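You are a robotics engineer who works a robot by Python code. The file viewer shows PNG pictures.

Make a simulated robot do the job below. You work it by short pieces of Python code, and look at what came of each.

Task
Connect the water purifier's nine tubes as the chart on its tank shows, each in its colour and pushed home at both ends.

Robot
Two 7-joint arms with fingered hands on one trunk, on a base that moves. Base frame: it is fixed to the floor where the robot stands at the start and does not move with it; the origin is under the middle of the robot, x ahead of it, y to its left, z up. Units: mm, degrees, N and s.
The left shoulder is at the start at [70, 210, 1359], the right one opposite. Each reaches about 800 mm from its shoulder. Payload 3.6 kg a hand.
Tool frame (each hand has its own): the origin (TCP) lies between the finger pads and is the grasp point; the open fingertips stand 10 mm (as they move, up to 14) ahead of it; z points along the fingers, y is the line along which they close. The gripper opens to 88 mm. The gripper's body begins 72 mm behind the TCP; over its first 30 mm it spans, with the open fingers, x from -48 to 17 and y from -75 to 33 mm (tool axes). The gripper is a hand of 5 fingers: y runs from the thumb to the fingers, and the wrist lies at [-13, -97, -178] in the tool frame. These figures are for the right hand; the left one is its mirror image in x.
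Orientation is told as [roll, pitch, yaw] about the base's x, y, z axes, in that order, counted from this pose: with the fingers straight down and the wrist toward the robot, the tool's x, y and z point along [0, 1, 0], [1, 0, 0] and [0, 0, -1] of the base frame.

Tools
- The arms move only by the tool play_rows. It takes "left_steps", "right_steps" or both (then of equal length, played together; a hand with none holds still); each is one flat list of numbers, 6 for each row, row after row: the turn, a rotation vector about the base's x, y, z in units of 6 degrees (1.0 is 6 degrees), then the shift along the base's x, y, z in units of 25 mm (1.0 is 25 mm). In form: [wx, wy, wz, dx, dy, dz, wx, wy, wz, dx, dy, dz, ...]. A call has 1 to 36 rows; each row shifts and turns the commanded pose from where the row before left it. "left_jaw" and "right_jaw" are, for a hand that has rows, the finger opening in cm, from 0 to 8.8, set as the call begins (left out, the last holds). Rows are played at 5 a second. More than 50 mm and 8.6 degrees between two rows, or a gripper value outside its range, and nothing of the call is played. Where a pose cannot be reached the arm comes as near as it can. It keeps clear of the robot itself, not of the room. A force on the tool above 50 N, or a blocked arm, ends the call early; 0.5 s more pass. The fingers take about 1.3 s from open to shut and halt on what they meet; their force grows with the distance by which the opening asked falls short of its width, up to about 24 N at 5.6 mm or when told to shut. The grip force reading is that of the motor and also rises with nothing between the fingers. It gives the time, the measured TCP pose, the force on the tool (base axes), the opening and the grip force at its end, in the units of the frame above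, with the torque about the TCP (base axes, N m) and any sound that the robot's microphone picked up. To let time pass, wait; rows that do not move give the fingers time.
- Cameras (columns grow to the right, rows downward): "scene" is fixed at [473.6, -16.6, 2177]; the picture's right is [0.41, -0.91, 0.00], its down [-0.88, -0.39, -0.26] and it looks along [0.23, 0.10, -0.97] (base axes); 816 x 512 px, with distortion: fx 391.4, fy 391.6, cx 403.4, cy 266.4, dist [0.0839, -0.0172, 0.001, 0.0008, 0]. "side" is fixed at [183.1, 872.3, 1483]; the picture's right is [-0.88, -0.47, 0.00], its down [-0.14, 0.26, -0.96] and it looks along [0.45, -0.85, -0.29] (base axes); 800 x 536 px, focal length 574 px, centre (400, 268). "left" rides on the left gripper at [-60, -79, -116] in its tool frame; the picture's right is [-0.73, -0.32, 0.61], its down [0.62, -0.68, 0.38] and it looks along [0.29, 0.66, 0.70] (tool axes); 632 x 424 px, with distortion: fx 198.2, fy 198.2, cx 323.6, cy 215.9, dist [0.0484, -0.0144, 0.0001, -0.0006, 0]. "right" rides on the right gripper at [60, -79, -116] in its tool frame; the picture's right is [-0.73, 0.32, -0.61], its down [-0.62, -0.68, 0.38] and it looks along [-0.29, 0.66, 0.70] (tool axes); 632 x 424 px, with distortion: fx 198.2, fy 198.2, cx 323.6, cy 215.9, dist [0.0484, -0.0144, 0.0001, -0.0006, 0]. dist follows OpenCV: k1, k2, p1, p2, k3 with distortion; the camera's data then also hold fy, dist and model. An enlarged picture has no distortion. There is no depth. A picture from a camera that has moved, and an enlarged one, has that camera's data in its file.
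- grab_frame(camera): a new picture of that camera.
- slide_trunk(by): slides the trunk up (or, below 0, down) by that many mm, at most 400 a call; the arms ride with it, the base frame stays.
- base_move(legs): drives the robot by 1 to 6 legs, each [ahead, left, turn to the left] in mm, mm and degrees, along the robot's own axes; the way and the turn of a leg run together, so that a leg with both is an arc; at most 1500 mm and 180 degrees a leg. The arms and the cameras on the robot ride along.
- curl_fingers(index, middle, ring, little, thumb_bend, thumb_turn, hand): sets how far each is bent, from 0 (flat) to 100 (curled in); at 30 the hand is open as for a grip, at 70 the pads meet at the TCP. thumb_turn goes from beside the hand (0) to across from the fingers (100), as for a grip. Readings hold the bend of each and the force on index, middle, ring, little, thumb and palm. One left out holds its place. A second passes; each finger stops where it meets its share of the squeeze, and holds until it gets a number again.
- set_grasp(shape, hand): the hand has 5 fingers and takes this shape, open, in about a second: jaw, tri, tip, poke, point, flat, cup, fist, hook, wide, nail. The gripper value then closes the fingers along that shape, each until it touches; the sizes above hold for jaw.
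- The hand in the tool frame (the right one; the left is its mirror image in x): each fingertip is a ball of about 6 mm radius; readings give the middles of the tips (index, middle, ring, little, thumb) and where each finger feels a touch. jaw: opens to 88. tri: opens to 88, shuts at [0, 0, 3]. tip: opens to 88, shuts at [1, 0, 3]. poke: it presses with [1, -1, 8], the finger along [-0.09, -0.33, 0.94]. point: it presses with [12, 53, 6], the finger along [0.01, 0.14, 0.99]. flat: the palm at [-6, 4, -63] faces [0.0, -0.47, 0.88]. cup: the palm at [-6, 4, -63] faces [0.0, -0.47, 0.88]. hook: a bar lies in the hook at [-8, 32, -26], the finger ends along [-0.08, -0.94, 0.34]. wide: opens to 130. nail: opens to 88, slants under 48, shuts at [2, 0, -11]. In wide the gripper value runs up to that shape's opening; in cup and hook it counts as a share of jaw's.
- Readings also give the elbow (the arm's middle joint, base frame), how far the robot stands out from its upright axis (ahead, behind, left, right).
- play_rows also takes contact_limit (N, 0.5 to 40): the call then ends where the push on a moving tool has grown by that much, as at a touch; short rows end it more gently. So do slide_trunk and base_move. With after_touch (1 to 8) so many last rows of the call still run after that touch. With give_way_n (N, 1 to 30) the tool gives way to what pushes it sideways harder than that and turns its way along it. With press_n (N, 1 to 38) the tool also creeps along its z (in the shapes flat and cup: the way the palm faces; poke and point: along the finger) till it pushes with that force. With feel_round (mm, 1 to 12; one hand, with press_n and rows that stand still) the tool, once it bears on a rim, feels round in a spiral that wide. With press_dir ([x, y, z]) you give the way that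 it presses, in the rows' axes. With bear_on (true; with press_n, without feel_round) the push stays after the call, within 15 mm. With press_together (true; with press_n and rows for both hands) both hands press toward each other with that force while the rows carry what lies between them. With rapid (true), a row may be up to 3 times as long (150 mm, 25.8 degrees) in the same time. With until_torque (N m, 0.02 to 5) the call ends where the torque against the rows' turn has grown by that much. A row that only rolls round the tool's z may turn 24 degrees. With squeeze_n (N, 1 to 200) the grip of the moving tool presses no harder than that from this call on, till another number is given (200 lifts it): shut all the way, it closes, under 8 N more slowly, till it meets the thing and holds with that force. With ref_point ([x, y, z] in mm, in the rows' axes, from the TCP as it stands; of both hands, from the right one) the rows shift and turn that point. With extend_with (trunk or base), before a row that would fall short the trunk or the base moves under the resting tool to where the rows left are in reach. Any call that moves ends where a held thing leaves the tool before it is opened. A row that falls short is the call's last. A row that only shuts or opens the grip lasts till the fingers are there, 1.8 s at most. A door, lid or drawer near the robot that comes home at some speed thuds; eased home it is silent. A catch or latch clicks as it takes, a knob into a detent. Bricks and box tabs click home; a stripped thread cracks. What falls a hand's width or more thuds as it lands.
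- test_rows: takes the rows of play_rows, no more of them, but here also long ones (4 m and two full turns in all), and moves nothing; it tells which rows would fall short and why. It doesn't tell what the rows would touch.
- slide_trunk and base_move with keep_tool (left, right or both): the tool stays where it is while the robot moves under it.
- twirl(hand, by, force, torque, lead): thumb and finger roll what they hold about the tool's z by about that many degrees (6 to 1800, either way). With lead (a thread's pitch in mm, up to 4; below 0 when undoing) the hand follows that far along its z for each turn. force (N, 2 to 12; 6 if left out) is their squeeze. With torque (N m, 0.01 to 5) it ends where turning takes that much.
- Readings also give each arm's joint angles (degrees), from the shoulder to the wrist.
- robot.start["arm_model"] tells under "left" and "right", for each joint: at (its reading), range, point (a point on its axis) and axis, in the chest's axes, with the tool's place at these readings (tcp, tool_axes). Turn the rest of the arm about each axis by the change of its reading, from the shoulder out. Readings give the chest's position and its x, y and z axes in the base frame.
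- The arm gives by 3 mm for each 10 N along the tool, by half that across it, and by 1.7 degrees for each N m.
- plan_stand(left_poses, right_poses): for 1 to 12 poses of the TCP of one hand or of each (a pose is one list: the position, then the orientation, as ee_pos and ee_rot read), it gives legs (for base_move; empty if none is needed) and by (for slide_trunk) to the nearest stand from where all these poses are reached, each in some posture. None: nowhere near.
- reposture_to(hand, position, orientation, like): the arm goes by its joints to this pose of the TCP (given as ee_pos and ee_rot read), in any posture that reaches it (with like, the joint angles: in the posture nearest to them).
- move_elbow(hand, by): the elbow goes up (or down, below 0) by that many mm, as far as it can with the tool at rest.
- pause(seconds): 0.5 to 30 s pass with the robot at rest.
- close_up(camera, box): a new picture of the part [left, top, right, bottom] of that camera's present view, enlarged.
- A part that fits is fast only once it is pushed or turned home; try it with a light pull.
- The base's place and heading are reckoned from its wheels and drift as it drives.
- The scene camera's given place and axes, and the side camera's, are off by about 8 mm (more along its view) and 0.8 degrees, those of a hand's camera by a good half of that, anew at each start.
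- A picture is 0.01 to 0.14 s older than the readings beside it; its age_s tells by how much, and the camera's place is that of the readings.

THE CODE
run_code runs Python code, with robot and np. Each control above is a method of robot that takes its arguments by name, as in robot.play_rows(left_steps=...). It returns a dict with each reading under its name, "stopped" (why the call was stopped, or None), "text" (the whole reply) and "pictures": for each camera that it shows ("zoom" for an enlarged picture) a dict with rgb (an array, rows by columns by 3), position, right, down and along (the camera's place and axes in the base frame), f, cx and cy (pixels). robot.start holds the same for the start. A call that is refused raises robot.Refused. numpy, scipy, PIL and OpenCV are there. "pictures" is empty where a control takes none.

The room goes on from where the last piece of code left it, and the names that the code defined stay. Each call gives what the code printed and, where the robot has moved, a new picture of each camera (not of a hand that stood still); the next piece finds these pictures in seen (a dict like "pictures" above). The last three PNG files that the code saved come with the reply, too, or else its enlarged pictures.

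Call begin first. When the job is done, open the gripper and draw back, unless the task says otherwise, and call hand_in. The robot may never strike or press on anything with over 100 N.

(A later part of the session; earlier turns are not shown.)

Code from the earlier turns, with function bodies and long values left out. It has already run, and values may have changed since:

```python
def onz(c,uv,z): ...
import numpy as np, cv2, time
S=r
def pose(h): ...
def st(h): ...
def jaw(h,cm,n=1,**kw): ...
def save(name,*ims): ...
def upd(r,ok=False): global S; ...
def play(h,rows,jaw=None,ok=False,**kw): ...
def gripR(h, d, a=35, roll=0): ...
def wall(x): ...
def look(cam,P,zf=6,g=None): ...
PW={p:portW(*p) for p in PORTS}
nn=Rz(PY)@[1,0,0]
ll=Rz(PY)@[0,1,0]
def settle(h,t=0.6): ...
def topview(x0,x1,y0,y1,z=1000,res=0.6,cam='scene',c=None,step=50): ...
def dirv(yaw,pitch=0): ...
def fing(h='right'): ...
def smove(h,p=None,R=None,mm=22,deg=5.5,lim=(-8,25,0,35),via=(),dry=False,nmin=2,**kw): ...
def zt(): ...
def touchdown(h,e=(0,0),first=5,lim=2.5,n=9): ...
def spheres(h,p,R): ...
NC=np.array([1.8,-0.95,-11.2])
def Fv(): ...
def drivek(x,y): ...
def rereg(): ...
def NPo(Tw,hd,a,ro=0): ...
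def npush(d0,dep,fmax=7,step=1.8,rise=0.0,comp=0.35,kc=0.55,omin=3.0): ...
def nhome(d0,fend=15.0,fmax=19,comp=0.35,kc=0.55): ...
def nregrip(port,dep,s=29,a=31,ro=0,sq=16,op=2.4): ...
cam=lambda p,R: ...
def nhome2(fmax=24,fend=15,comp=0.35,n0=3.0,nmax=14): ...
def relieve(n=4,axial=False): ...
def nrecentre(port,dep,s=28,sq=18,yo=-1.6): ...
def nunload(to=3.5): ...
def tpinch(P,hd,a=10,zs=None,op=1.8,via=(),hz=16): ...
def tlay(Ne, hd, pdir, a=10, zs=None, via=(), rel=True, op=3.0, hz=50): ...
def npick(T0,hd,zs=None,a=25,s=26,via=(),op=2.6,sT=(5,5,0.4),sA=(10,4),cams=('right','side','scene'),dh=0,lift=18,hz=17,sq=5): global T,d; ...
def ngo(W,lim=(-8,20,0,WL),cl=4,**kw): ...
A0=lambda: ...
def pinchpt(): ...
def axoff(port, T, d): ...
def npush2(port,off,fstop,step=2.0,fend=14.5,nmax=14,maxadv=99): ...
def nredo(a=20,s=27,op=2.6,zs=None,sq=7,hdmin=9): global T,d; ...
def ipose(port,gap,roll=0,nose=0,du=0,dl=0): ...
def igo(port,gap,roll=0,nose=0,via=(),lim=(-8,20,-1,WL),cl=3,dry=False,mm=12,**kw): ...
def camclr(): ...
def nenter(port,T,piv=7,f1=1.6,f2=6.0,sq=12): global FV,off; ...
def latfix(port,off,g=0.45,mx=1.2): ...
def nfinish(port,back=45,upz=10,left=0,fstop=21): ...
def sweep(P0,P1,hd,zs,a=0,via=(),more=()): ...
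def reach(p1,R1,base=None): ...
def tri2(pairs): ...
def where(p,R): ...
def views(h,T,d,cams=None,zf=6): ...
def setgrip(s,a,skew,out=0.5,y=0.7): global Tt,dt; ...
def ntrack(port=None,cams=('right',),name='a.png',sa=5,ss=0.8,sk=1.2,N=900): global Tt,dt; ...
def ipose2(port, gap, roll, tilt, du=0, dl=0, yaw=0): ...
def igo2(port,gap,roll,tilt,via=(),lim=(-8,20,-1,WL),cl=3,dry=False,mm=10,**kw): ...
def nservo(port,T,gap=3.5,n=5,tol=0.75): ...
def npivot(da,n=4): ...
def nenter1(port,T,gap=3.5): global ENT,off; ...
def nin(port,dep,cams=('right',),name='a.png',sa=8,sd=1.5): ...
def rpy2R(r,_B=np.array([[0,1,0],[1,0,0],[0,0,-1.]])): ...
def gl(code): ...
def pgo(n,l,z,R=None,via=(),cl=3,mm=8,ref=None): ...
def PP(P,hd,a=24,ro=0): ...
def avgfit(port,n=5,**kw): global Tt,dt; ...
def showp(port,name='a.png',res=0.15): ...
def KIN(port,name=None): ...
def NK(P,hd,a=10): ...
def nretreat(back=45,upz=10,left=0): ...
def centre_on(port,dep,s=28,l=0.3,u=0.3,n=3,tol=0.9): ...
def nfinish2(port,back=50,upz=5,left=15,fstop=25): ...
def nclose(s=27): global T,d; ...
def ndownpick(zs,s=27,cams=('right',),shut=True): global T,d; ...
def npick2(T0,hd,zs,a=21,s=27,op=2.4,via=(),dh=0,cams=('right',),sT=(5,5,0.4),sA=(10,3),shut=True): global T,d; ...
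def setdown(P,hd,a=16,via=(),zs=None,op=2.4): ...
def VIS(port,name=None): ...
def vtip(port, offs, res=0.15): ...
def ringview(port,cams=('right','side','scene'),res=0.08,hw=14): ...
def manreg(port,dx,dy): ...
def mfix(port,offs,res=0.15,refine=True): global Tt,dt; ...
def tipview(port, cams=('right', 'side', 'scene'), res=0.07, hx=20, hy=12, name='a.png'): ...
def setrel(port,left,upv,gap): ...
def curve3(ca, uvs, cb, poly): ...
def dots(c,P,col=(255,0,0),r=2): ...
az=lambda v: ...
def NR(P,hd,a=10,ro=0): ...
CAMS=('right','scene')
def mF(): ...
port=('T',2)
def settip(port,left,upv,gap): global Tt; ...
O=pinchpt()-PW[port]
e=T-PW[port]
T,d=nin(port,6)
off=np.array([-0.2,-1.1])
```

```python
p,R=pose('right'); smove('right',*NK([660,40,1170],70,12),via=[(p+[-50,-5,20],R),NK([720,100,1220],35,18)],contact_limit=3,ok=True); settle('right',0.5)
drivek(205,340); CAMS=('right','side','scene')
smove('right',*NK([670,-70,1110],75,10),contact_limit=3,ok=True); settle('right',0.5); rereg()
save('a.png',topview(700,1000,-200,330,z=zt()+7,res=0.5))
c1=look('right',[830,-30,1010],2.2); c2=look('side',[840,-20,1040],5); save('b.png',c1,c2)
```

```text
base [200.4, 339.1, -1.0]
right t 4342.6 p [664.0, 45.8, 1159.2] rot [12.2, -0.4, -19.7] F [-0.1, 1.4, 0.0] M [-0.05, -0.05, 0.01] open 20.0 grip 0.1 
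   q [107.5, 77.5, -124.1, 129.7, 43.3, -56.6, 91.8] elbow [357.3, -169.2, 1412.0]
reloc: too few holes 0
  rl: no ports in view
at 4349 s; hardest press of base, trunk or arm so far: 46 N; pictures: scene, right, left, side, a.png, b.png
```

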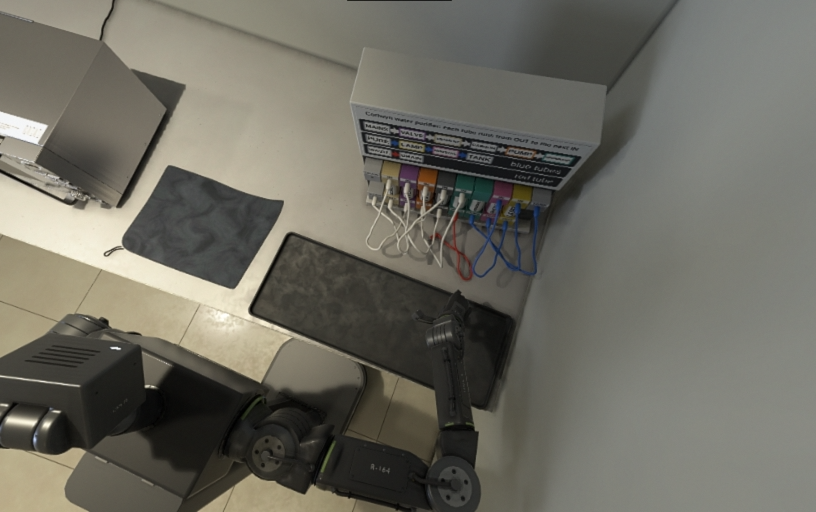

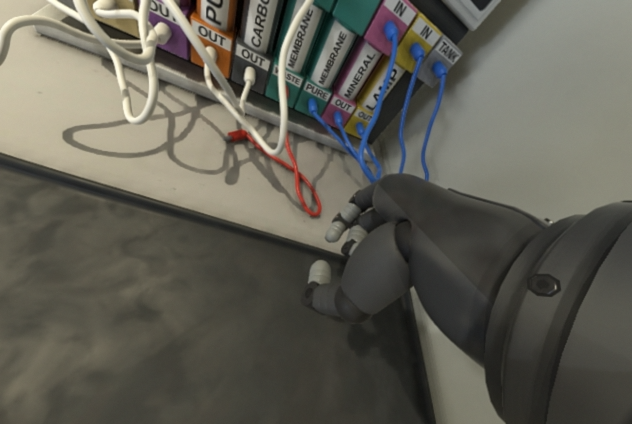

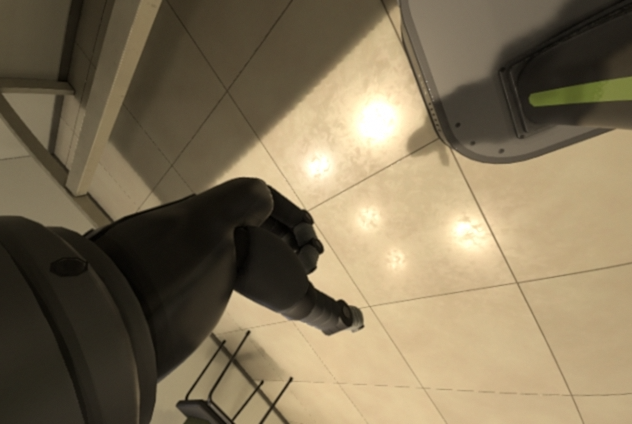

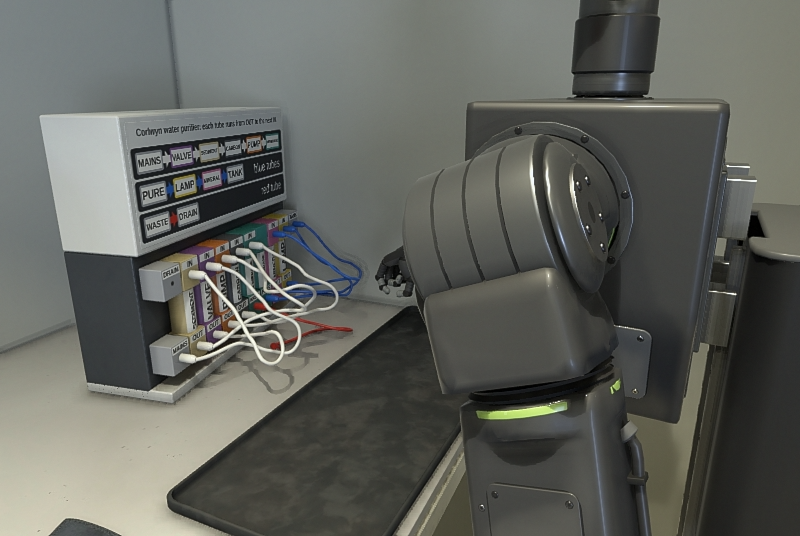

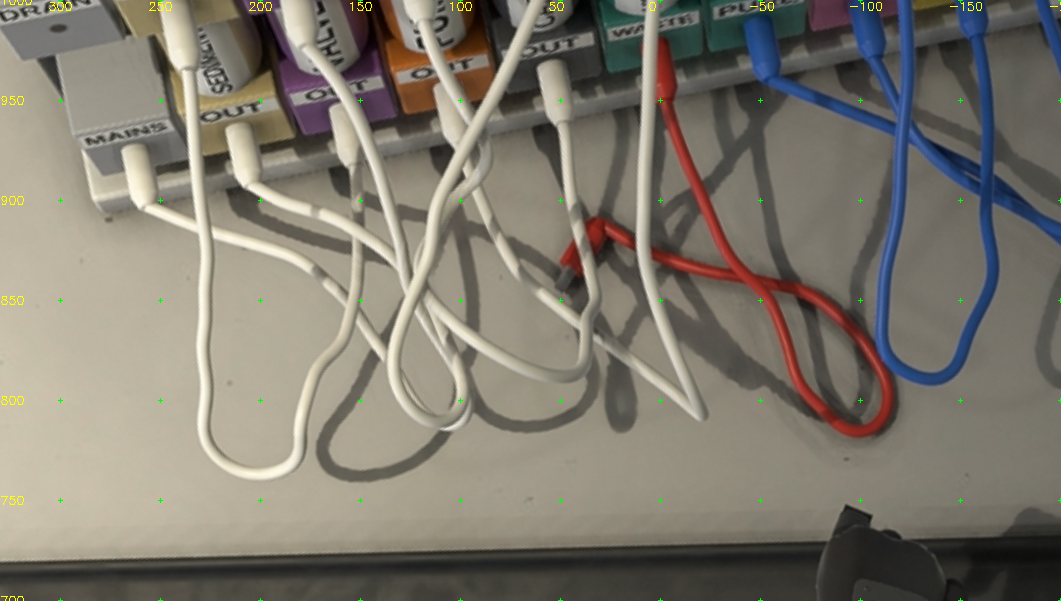

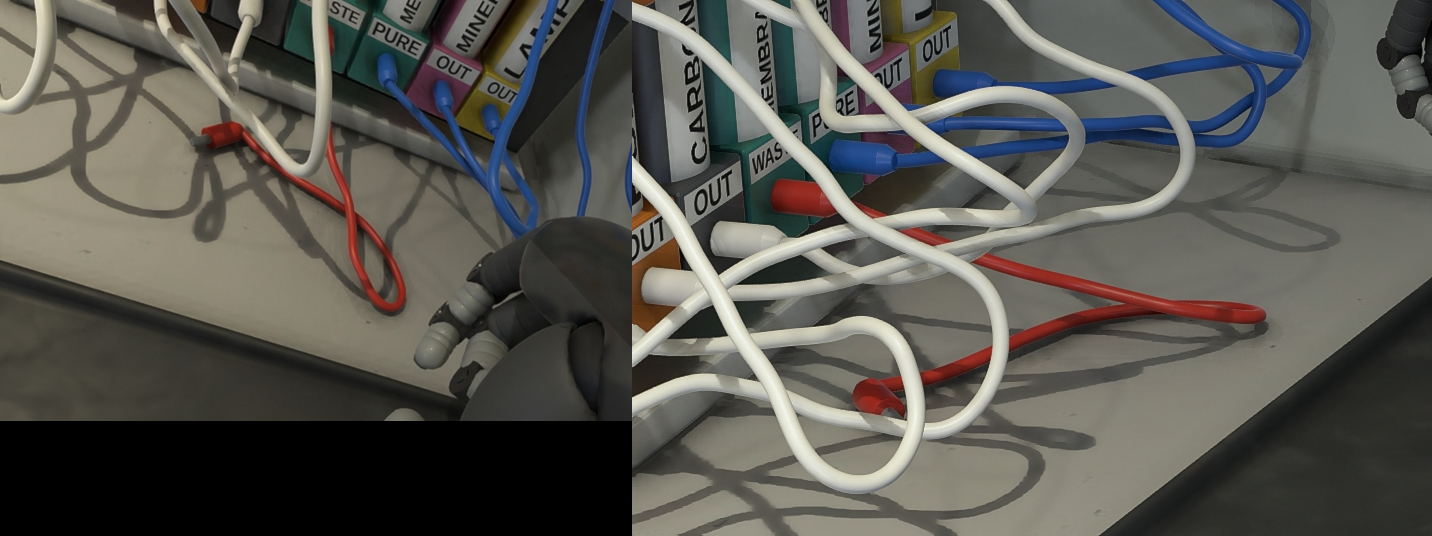

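```python
for uv in ((385,310),(402,290),(362,275),(383,282)): print(uv,onz(c1,uv,zt()+8))
Pc=onz(c1,(383,282),zt()+8)
upd(robot.set_grasp(shape='poke',hand='right')); print(S['right_fingertips'])
def PK(P,hd,a=0,ro=0):
    R=gripR('right',dirv(hd),a,ro); return np.array(P,float)-R@np.array(S['right_fingertips'][0]),R
p,R=PK([Pc[0]-2,Pc[1]+2,zt()+32],100,-15); print(reach(p,R))
smove('right',p,R,via=[PK([735,Pc[1]+10,1055],100,-15)],mm=11,contact_limit=2.5,ok=True); settle('right',0.5); st('right')
save('a.png',look('right',Pc,3),look('side',Pc+[0,0,30],7))
```

```text
(385, 310) [781.26 -98.12 997.57]
(402, 290) [ 803.7  -108.58  997.57]
(362, 275) [802.59 -77.49 997.57]
(383, 282) [803.92 -93.43 997.57]
[[2.3, 3.6, 2.5], [-6.8, -3.1, -37.3], [-21.0, -5.8, -41.5], [-33.3, -6.9, -45.8], [11.6, 0.5, -31.9]]
mg 49 q [66, 58, -92, 73, 54, -32, 22] E [436, -122, 1323]
right t 4358.3 p [799.0, -94.0, 1024.8] rot [-15.3, 0.1, 10.0] F [-1.3, 0.1, 0.3] M [-0.01, -0.07, -0.06] open 0.0 grip 0.0 
   q [85.2, 54.9, -122.9, 73.4, 55.4, -22.8, 36.3] elbow [461.3, -111.1, 1367.1]
at 4358 s; hardest press of base, trunk or arm so far: 46 N; pictures: scene, right, side, a.png
```

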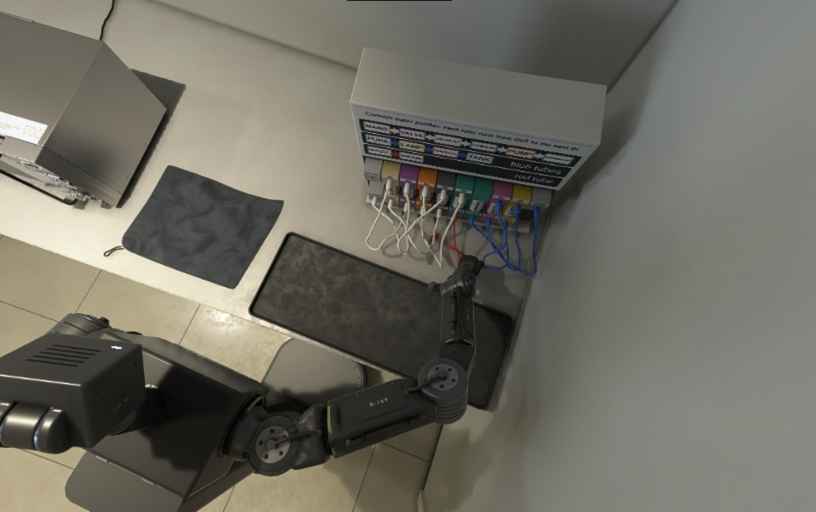

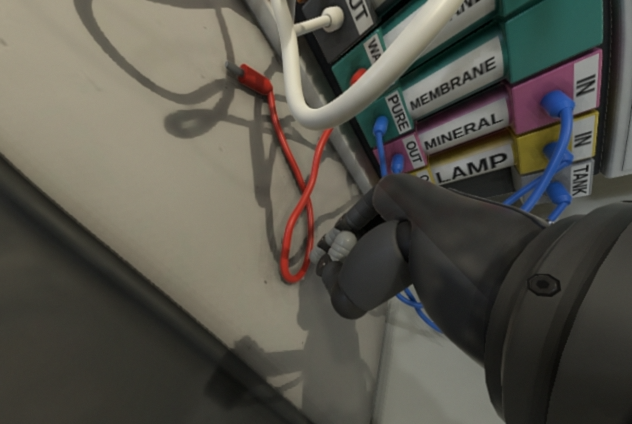

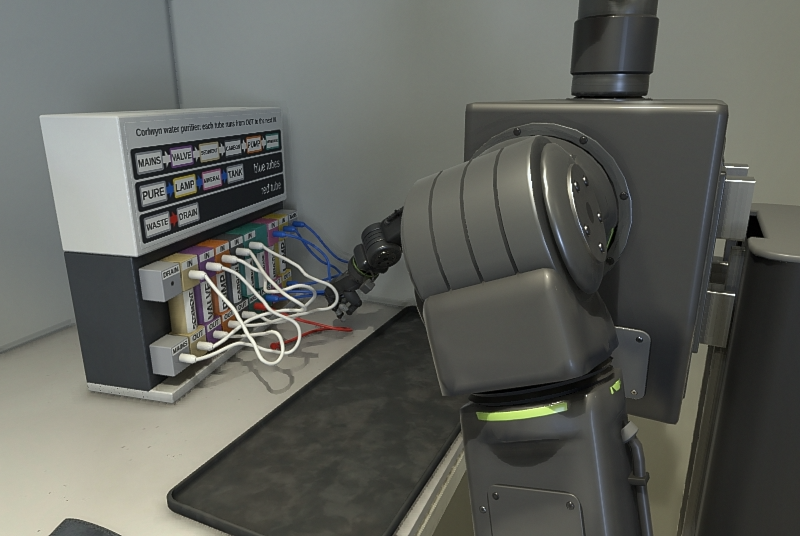

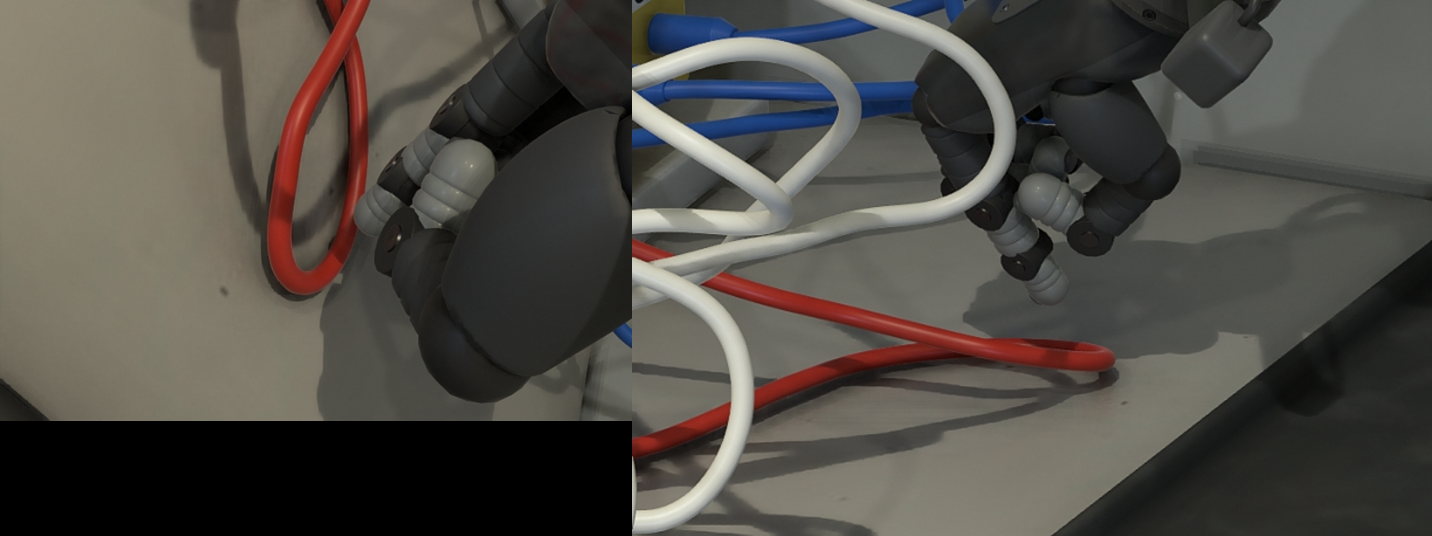

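```python
def tipP(): p,R=pose('right'); return p+R@np.array(S['right_fingertips'][0])
touchdown('right',(Pc[:2]-tipP()[:2]),first=18,lim=2.0,n=9); print(tipP(),tipP()[2]-zt()); zf_=tipP()[2]+1.2
K=[PK([Pc[0],Pc[1],zf_],100,-15),PK([775,-92,zf_],100,-12),PK([742,-92,zf_],100,-8)]
smove('right',*K[-1],via=K[:-1],mm=6,contact_limit=2.5,ok=True); settle('right',0.5); print(tipP(),Fv())
save('a.png',look('side',[800,-80,1010],5),topview(660,1000,-280,80,z=zt()+7,res=0.6))
```

```text
>> stopped in row 8 (right hand): the force on the tool changed by as much as was asked; the commanded pose now lies on the row's line, as far along as the tool got
[804.07 -93.94 995.78] 6.205366874305923
  >> stopped in row 8 (right hand): the force on the tool changed by as much as was asked; the commanded pose now lies on the row's line, as far along as the tool got
  off target by 36.2 mm 3.7 deg [36.2   1.25 -0.28]
[778.57 -90.94 997.05] [1.56 0.68 0.79]
at 4364 s; hardest press of base, trunk or arm so far: 46 N; pictures: scene, right, side, a.png
```

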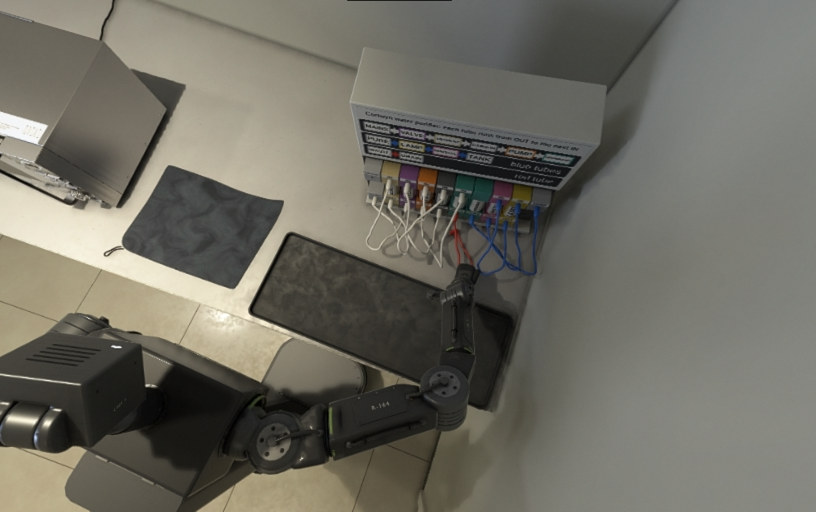

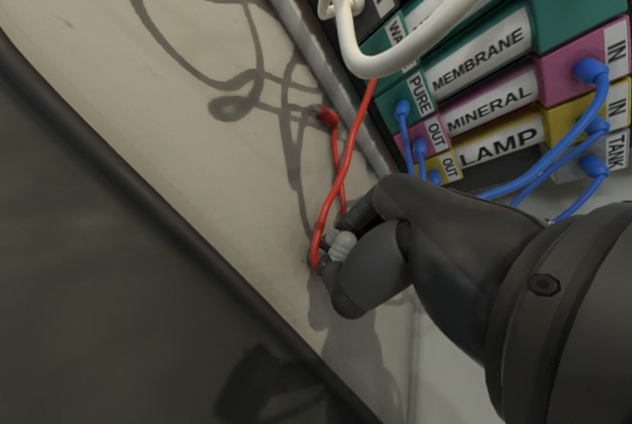

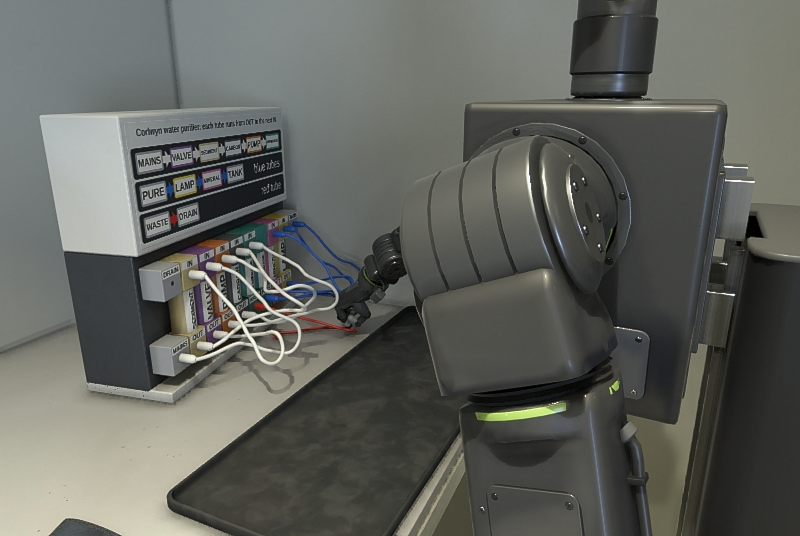

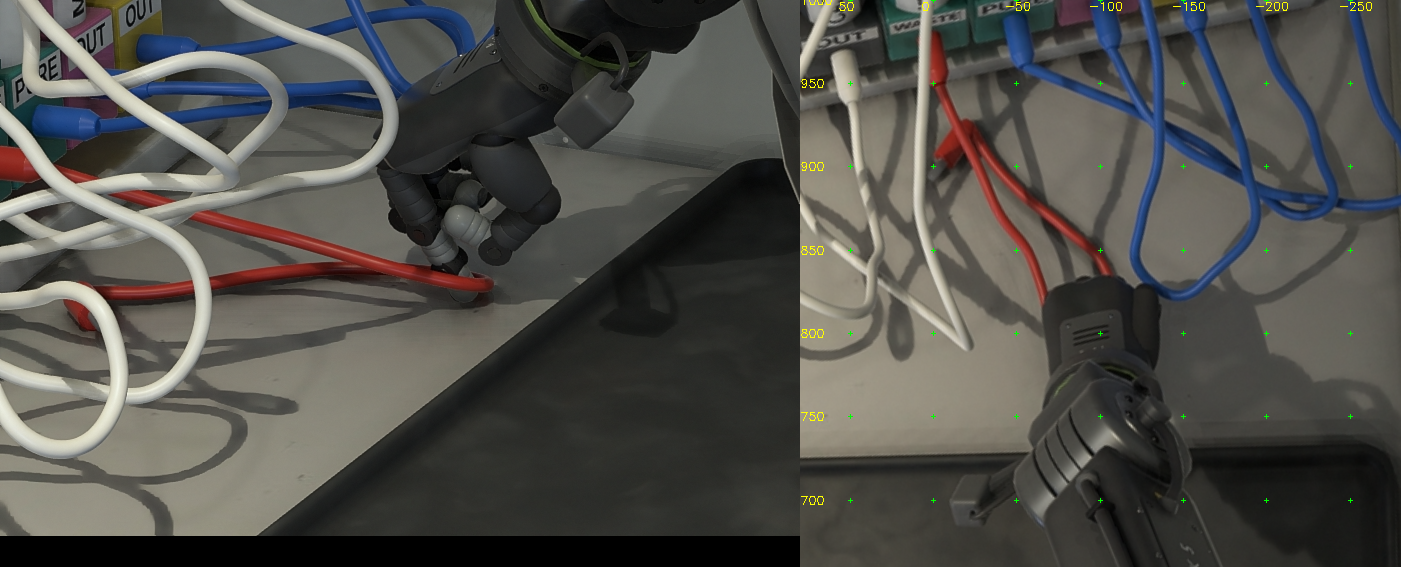

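```python
for x in (768,758,748,741):
    r=smove('right',*PK([x,-92,zf_],100,-10),mm=3.5,contact_limit=3,ok=True); settle('right',0.5); F=Fv(); print(tipP(),F)
    if np.linalg.norm(F)>5: break
save('a.png',look('side',[800,-80,1010],5),topview(660,1000,-280,80,z=zt()+7,res=0.6))
```

```text
>> stopped in row 6 (right hand): the force on the tool changed by as much as was asked; the commanded pose now lies on the row's line, as far along as the tool got
[770.4  -92.02 998.57] [3.22 1.17 1.25]
  >> stopped in row 6 (right hand): the force on the tool changed by as much as was asked; the commanded pose now lies on the row's line, as far along as the tool got
  off target by 9.3 mm 0.5 deg [8.91 2.56 0.19]
[765.83 -88.66 997.9 ] [5.95 1.66 1.97]
at 4369 s; hardest press of base, trunk or arm so far: 46 N; pictures: scene, right, side, a.png
```

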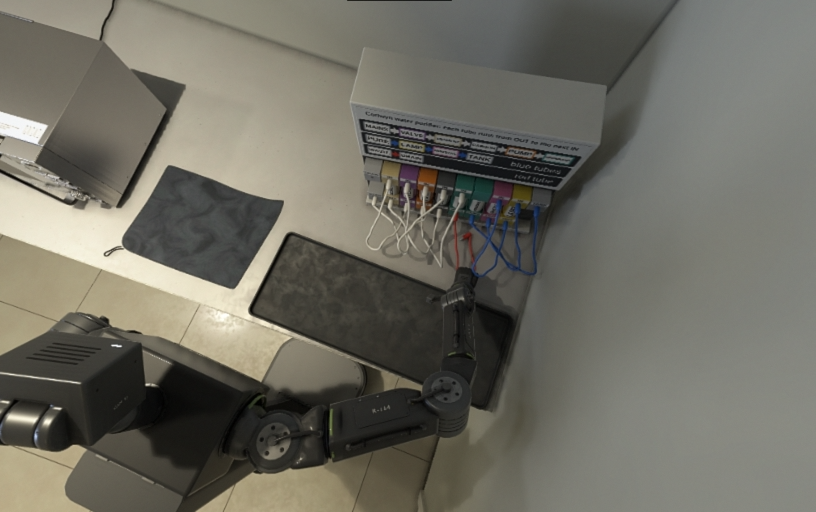

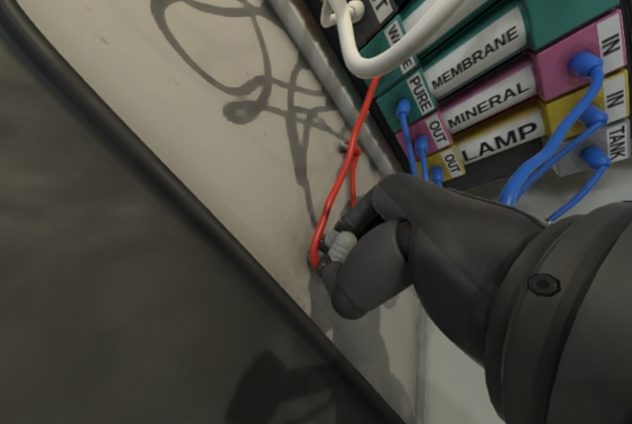

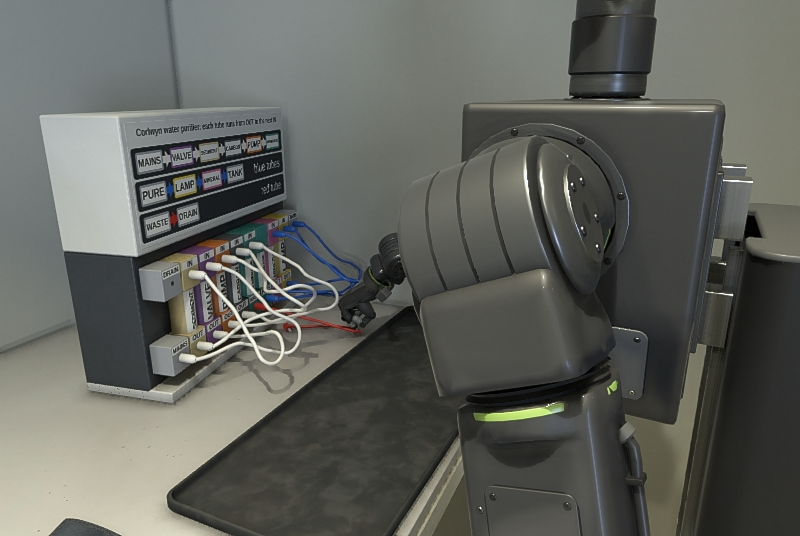

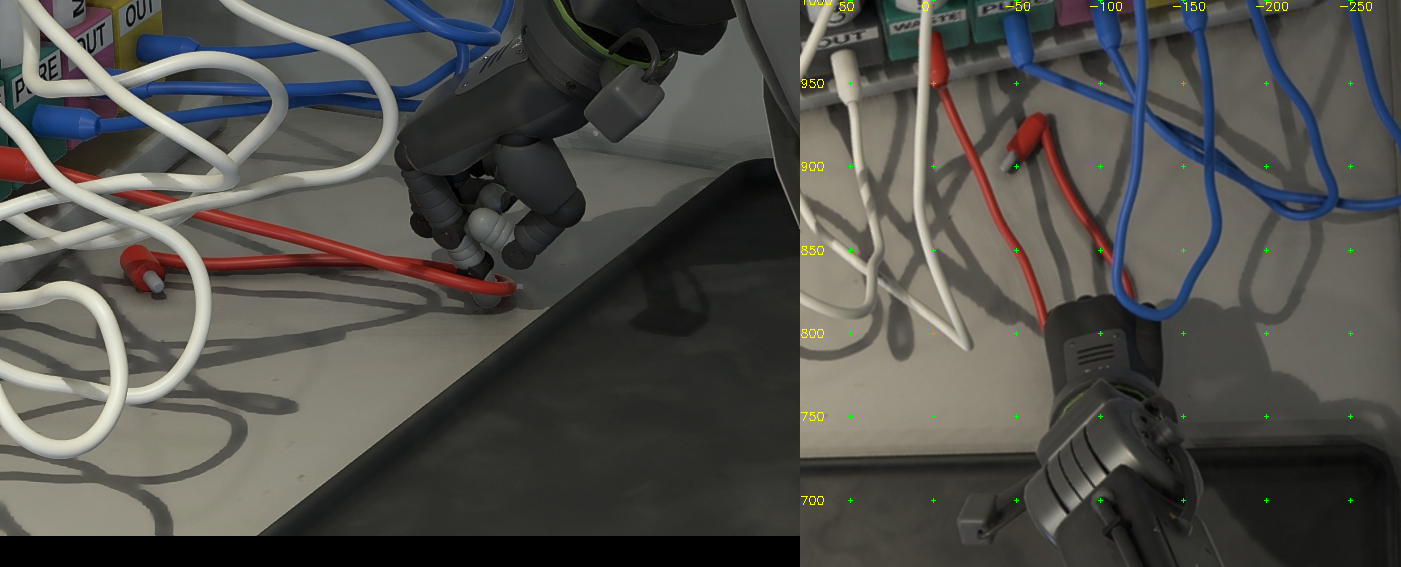

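```python
smove('right',*PK([788,-90,zf_],100,-10),mm=5,contact_limit=3,ok=True); settle('right',0.5); print(Fv())
p,R=pose('right'); smove('right',*PK([700,-80,1090],95,-5),via=[(p+[4,0,25],R),(p+[-20,0,45],R)],mm=10,contact_limit=2.5,ok=True); settle('right',0.5)
save('a.png',look('side',[800,-80,1010],5),topview(660,1000,-280,80,z=zt()+7,res=0.6))
```

```text
off target by 3.9 mm 0.4 deg [-1.56 -3.57  0.11]
[0.51 0.43 0.92]
at 4378 s; hardest press of base, trunk or arm so far: 46 N; pictures: scene, right, side, a.png
```

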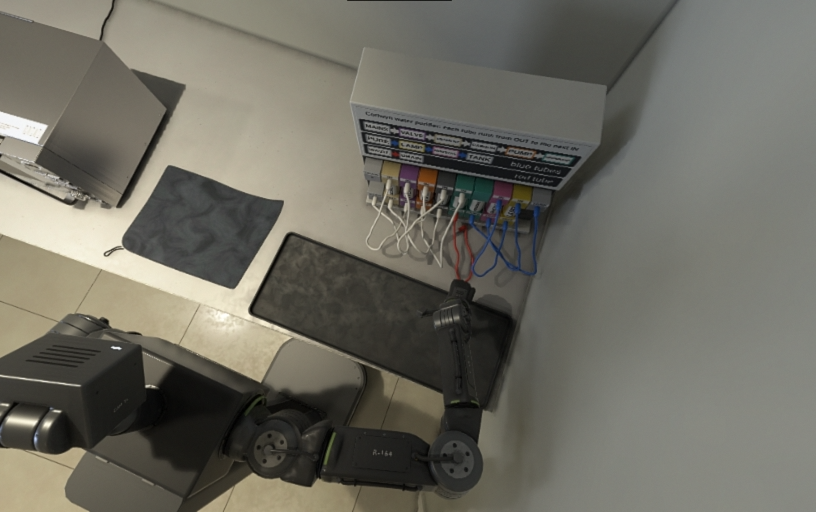

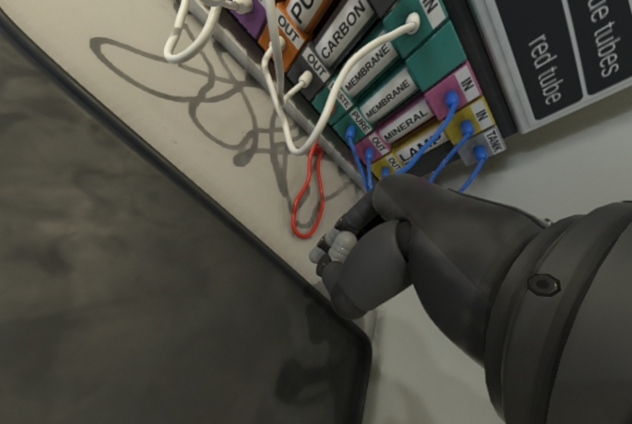

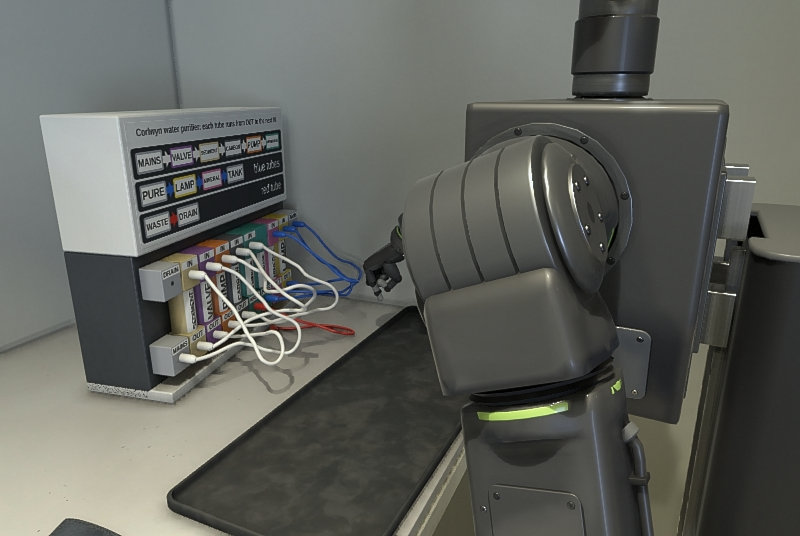

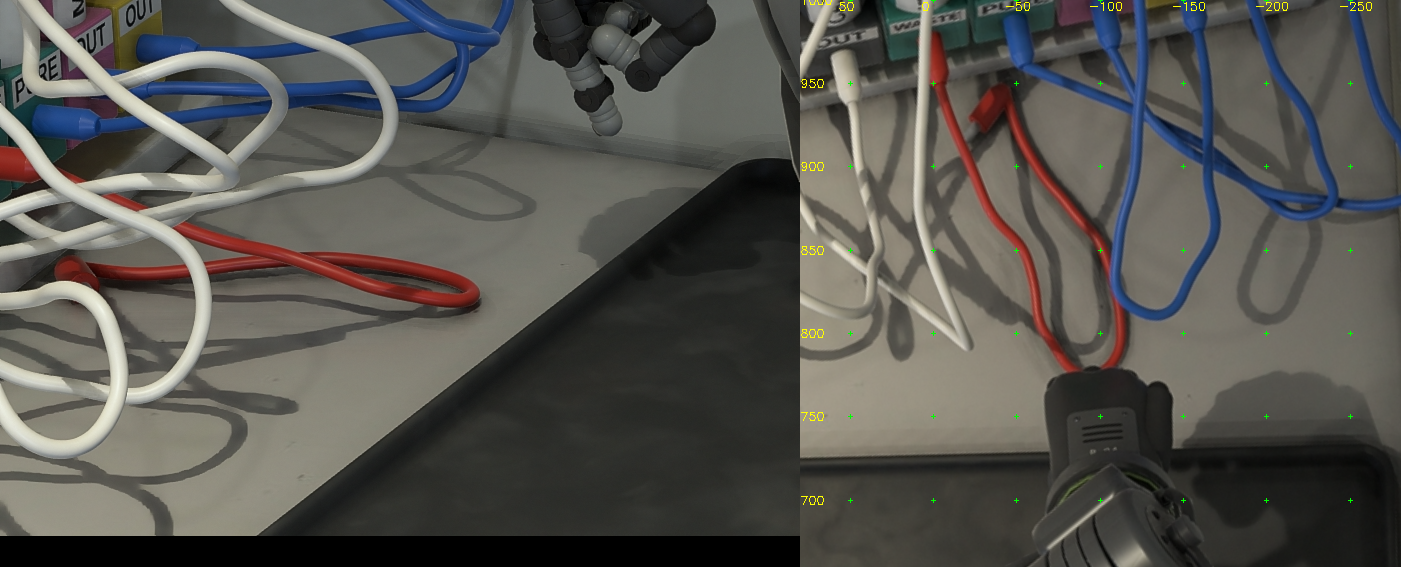

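```python
upd(robot.set_grasp(shape='nail',hand='right')); jaw('right',1.9,4)
for b in ([200,339,-1,1394],[200,280,0,1394],[150,260,0,1394]):
    print(b)
    for P,hd,a in (([800,-113,1000],178,-25),([800,-113,1000],168,-25),([760,-90,1010],130,-10),([735,-55,1165],90,0),([720,-55,1100],15,5)):
        p,R=NR(P,hd,a); print('   ',hd,reach(p,R,b),'wall %.0f low %.0f'%(min(c[1]-r-wall(c[0]) for c,r in spheres('right',p,R)),min(c[2]-r for c,r in spheres('right',p,R)[3:])-zt()))
c1=look('right',[820,-95,1000],3.5); c2=look('side',[820,-90,1005],8); save('a.png',c1,c2)
```

```text
[200, 339, -1, 1394]
    178 none wall 27 low 16
    168 none wall 39 low 16
    130 mg 50 q [59, 61, -85, 65, 114, -31, -60] E [415, -128, 1307] wall 97 low 29
    90 mg 35 q [99, 75, -112, 101, 68, -44, 36] E [370, -163, 1400] wall 170 low 185
    15 mg 8 q [107, 51, -139, 99, 59, -72, 135] E [468, -103, 1434] wall 182 low 121
[200, 280, 0, 1394]
    178 mg 21 q [62, 42, -87, 30, 143, -60, -135] E [490, -115, 1281] wall 27 low 16
    168 mg 32 q [56, 49, -76, 45, 130, -49, -119] E [462, -142, 1276] wall 39 low 16
    130 mg 55 q [63, 62, -92, 76, 98, -25, -38] E [423, -186, 1315] wall 97 low 29
    90 mg 20 q [-46, 127, 17, 108, 61, -26, 71] E [428, -169, 1509] wall 170 low 185
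    15 mg 6 q [108, 44, -141, 103, 63, -74, 144] E [501, -128, 1446] wall 182 low 121
[150, 260, 0, 1394]
    178 none wall 27 low 16
    168 none wall 39 low 16
    130 mg 53 q [66, 51, -93, 63, 104, -28, -44] E [416, -172, 1306] wall 97 low 29
    90 mg 15 q [112, 57, -132, 97, 67, -39, 55] E [401, -195, 1446] wall 170 low 185
    15 mg 8 q [105, 35, -139, 90, 70, -71, 139] E [481, -110, 1442] wall 182 low 121
at 4381 s; hardest press of base, trunk or arm so far: 46 N; pictures: scene, right, side, a.png
```

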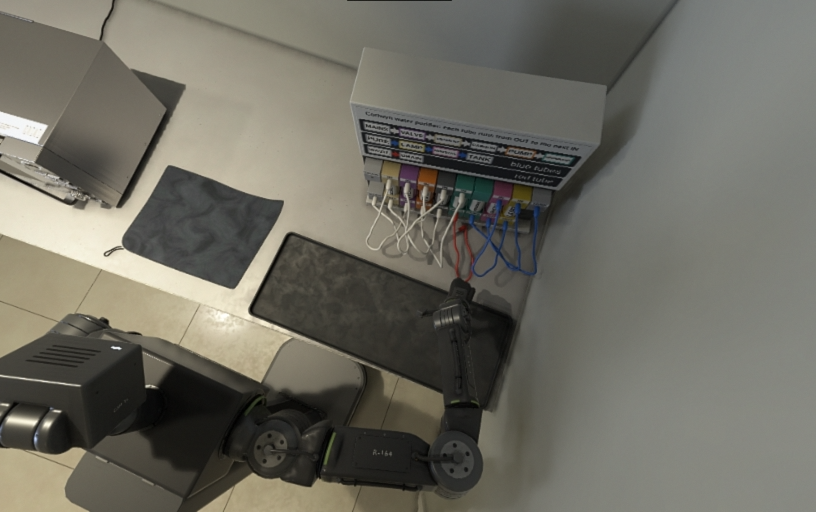

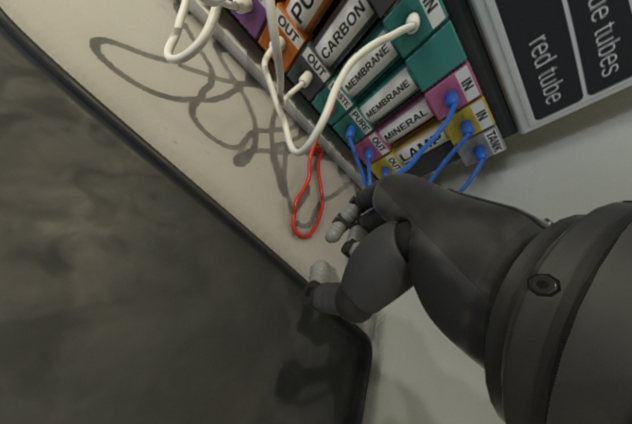

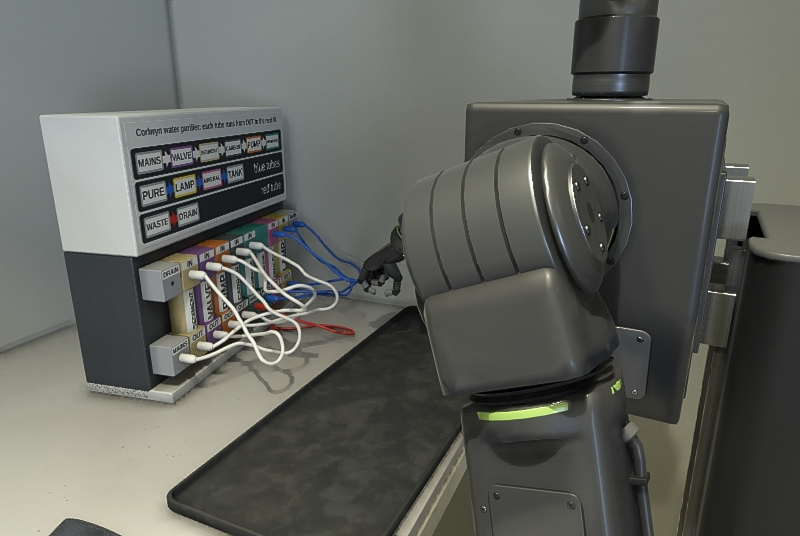

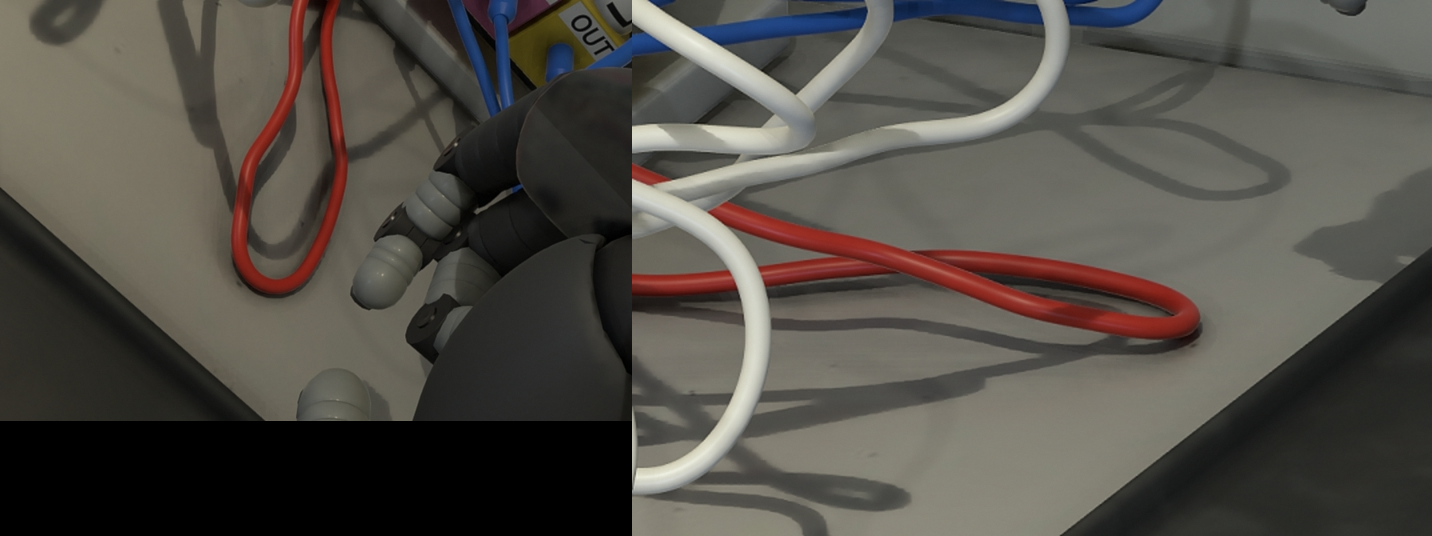

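```python
LR=np.array([onz(c1,uv,zt()+3.5) for uv in ((272,287),(298,280),(312,260),(325,232),(335,195),(340,160),(333,110))]); print(LR)
drivek(220,295); st('right')
P=np.array([800,-112,0.])
K=[NR([700,-100,1085],130,-15),NR([715,-108,1065],172,-25),NR([770,-112,1035],174,-25)]
print(reach(*K[-1]),reach(*NR([800,-112,996],174,-25)))
smove('right',*K[-1],via=K[:-1],mm=11,deg=4.5,contact_limit=2.5,ok=True); settle('right',0.5); st('right')
c1=look('right',[800,-105,993],3); save('a.png',dots(c1,LR),dots(look('side',[800,-90,1005],8),LR))
```

```text
[[ 780.59 -100.12  993.07]
 [ 792.5  -108.    993.07]
 [ 805.49 -108.66  993.07]
 [ 822.17 -106.97  993.07]
 [ 842.66 -101.55  993.07]
 [ 861.25  -94.13  993.07]
 [ 881.6   -76.84  993.07]]
base [222.6, 299.4, -0.9]
right t 4383.1 p [702.3, -79.8, 1092.1] rot [-5.2, -0.1, 5.1] F [-0.6, 0.0, -0.1] M [-0.01, 0.0, 0.0] open 19.2 grip 0.1 
   q [93.6, 78.6, -118.8, 112.4, 46.4, -40.0, 49.2] elbow [369.4, -213.5, 1388.2]
right t 4383.1 p [702.3, -79.8, 1092.1] rot [-5.2, -0.1, 5.1] F [-0.6, 0.0, -0.1] M [-0.01, 0.0, 0.0] open 19.2 grip 0.1 
   q [93.6, 78.6, -118.8, 112.4, 46.4, -40.0, 49.2] elbow [369.4, -213.5, 1388.2]
mg 30 q [55, 60, -75, 61, 129, -51, -118] E [434, -171, 1304] mg 26 q [57, 47, -78, 39, 136, -55, -129] E [480, -126, 1280]
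right t 4390.6 p [775.6, -112.0, 1025.5] rot [-24.9, 0.2, 83.9] F [-1.6, 0.2, -0.2] M [-0.03, -0.05, 0.02] open 19.6 grip 0.0 
   q [66.1, 60.8, -94.3, 61.8, 142.3, -46.3, -123.5] elbow [443.2, -170.8, 1327.7]
at 4391 s; hardest press of base, trunk or arm so far: 46 N; pictures: scene, right, left, side, a.png
```

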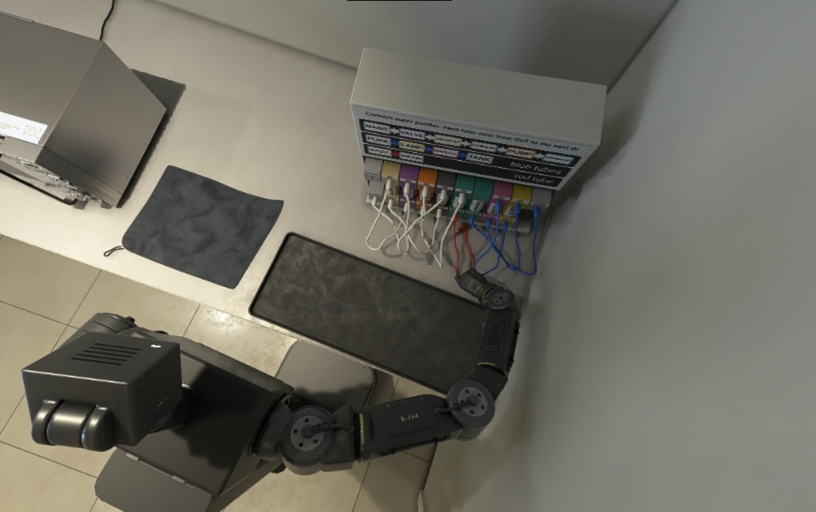

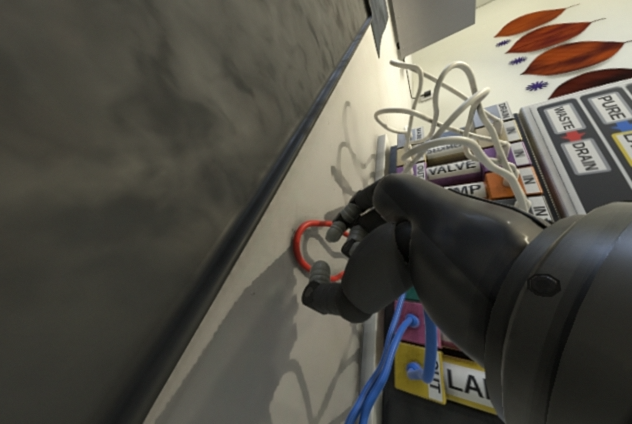

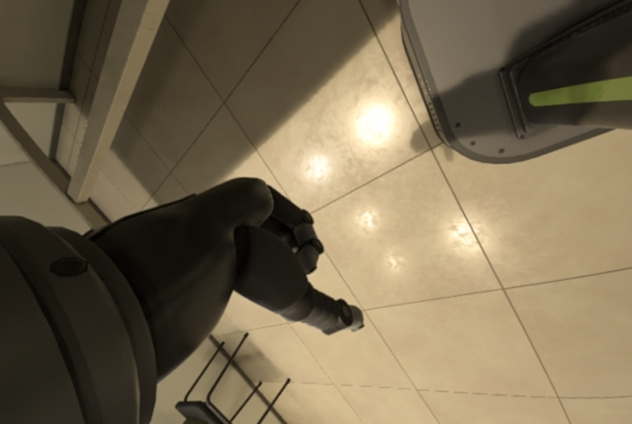

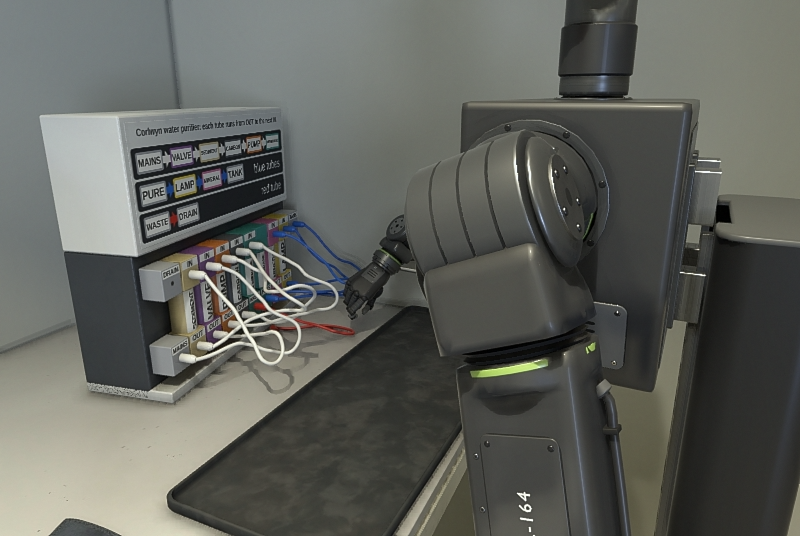

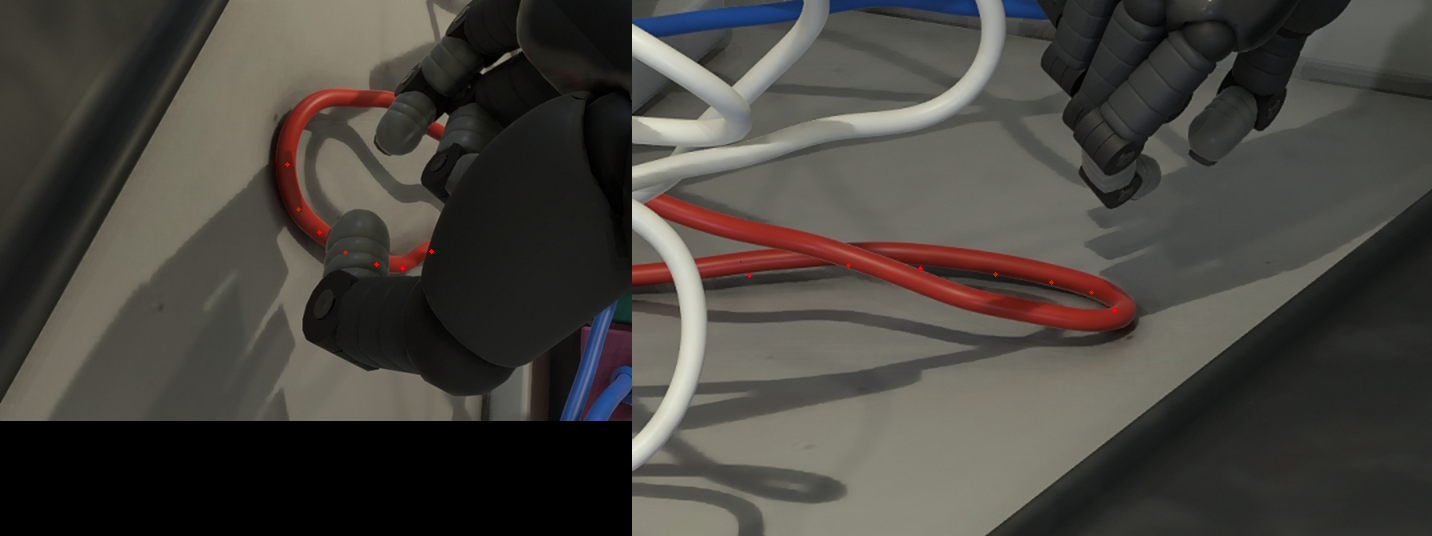

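```python
P=np.array([802,-108.5,zt()+6]); p,R=NR(P+[0,0,14],177,-22)
smove('right',p,R,mm=8,contact_limit=2.5,ok=True); settle('right',0.5)
e=P-(pose('right')[0]+R@NC); touchdown('right',e[:2],first=7,lim=2.2); print(pose('right')[0]+R@NC-P,S['right_finger forces'])
a=look('right',P,4)['rgb']
play('right',[[0]*6]*7,0,squeeze_n=6,press_n=2,press_dir=[0,0,-1]); fing()
play('right',[[0,0,0,0,0,4/25]]*3+[[0]*6]*3); fing(); print(Fv())
save('a.png',a,look('right',P+[0,0,12],4))
```

```text
>> stopped in row 7 (right hand): the force on the tool changed by as much as was asked; the commanded pose now lies on the row's line, as far along as the tool got
[-0.41 -2.24  0.84] [1.4, 0.0, 0.0, 0.0, 0.0, 0.0]
  tips [[3.3, 4.9, -10.7], [-7.0, -1.3, -49.1], [2.5, -8.9, -11.4]] touch [[6.0, 2.2, -3.8], [6.9, -5.9, -3.8]] f [1.1, 0.0, 0.1, 0.1, 0.8, 0.0] open 0.0 grip 5.9 t 4398.6
  tips [[3.3, 4.9, -10.7], [-6.7, -4.2, -44.7], [2.5, -8.9, -11.4]] touch [] f [0.1, 0.0, 0.1, 0.0, 0.0, 0.0] open 0.0 grip 3.0 t 4400.1
[-0.57  0.66 -0.54]
at 4400 s; hardest press of base, trunk or arm so far: 46 N; pictures: scene, right, side, a.png
```

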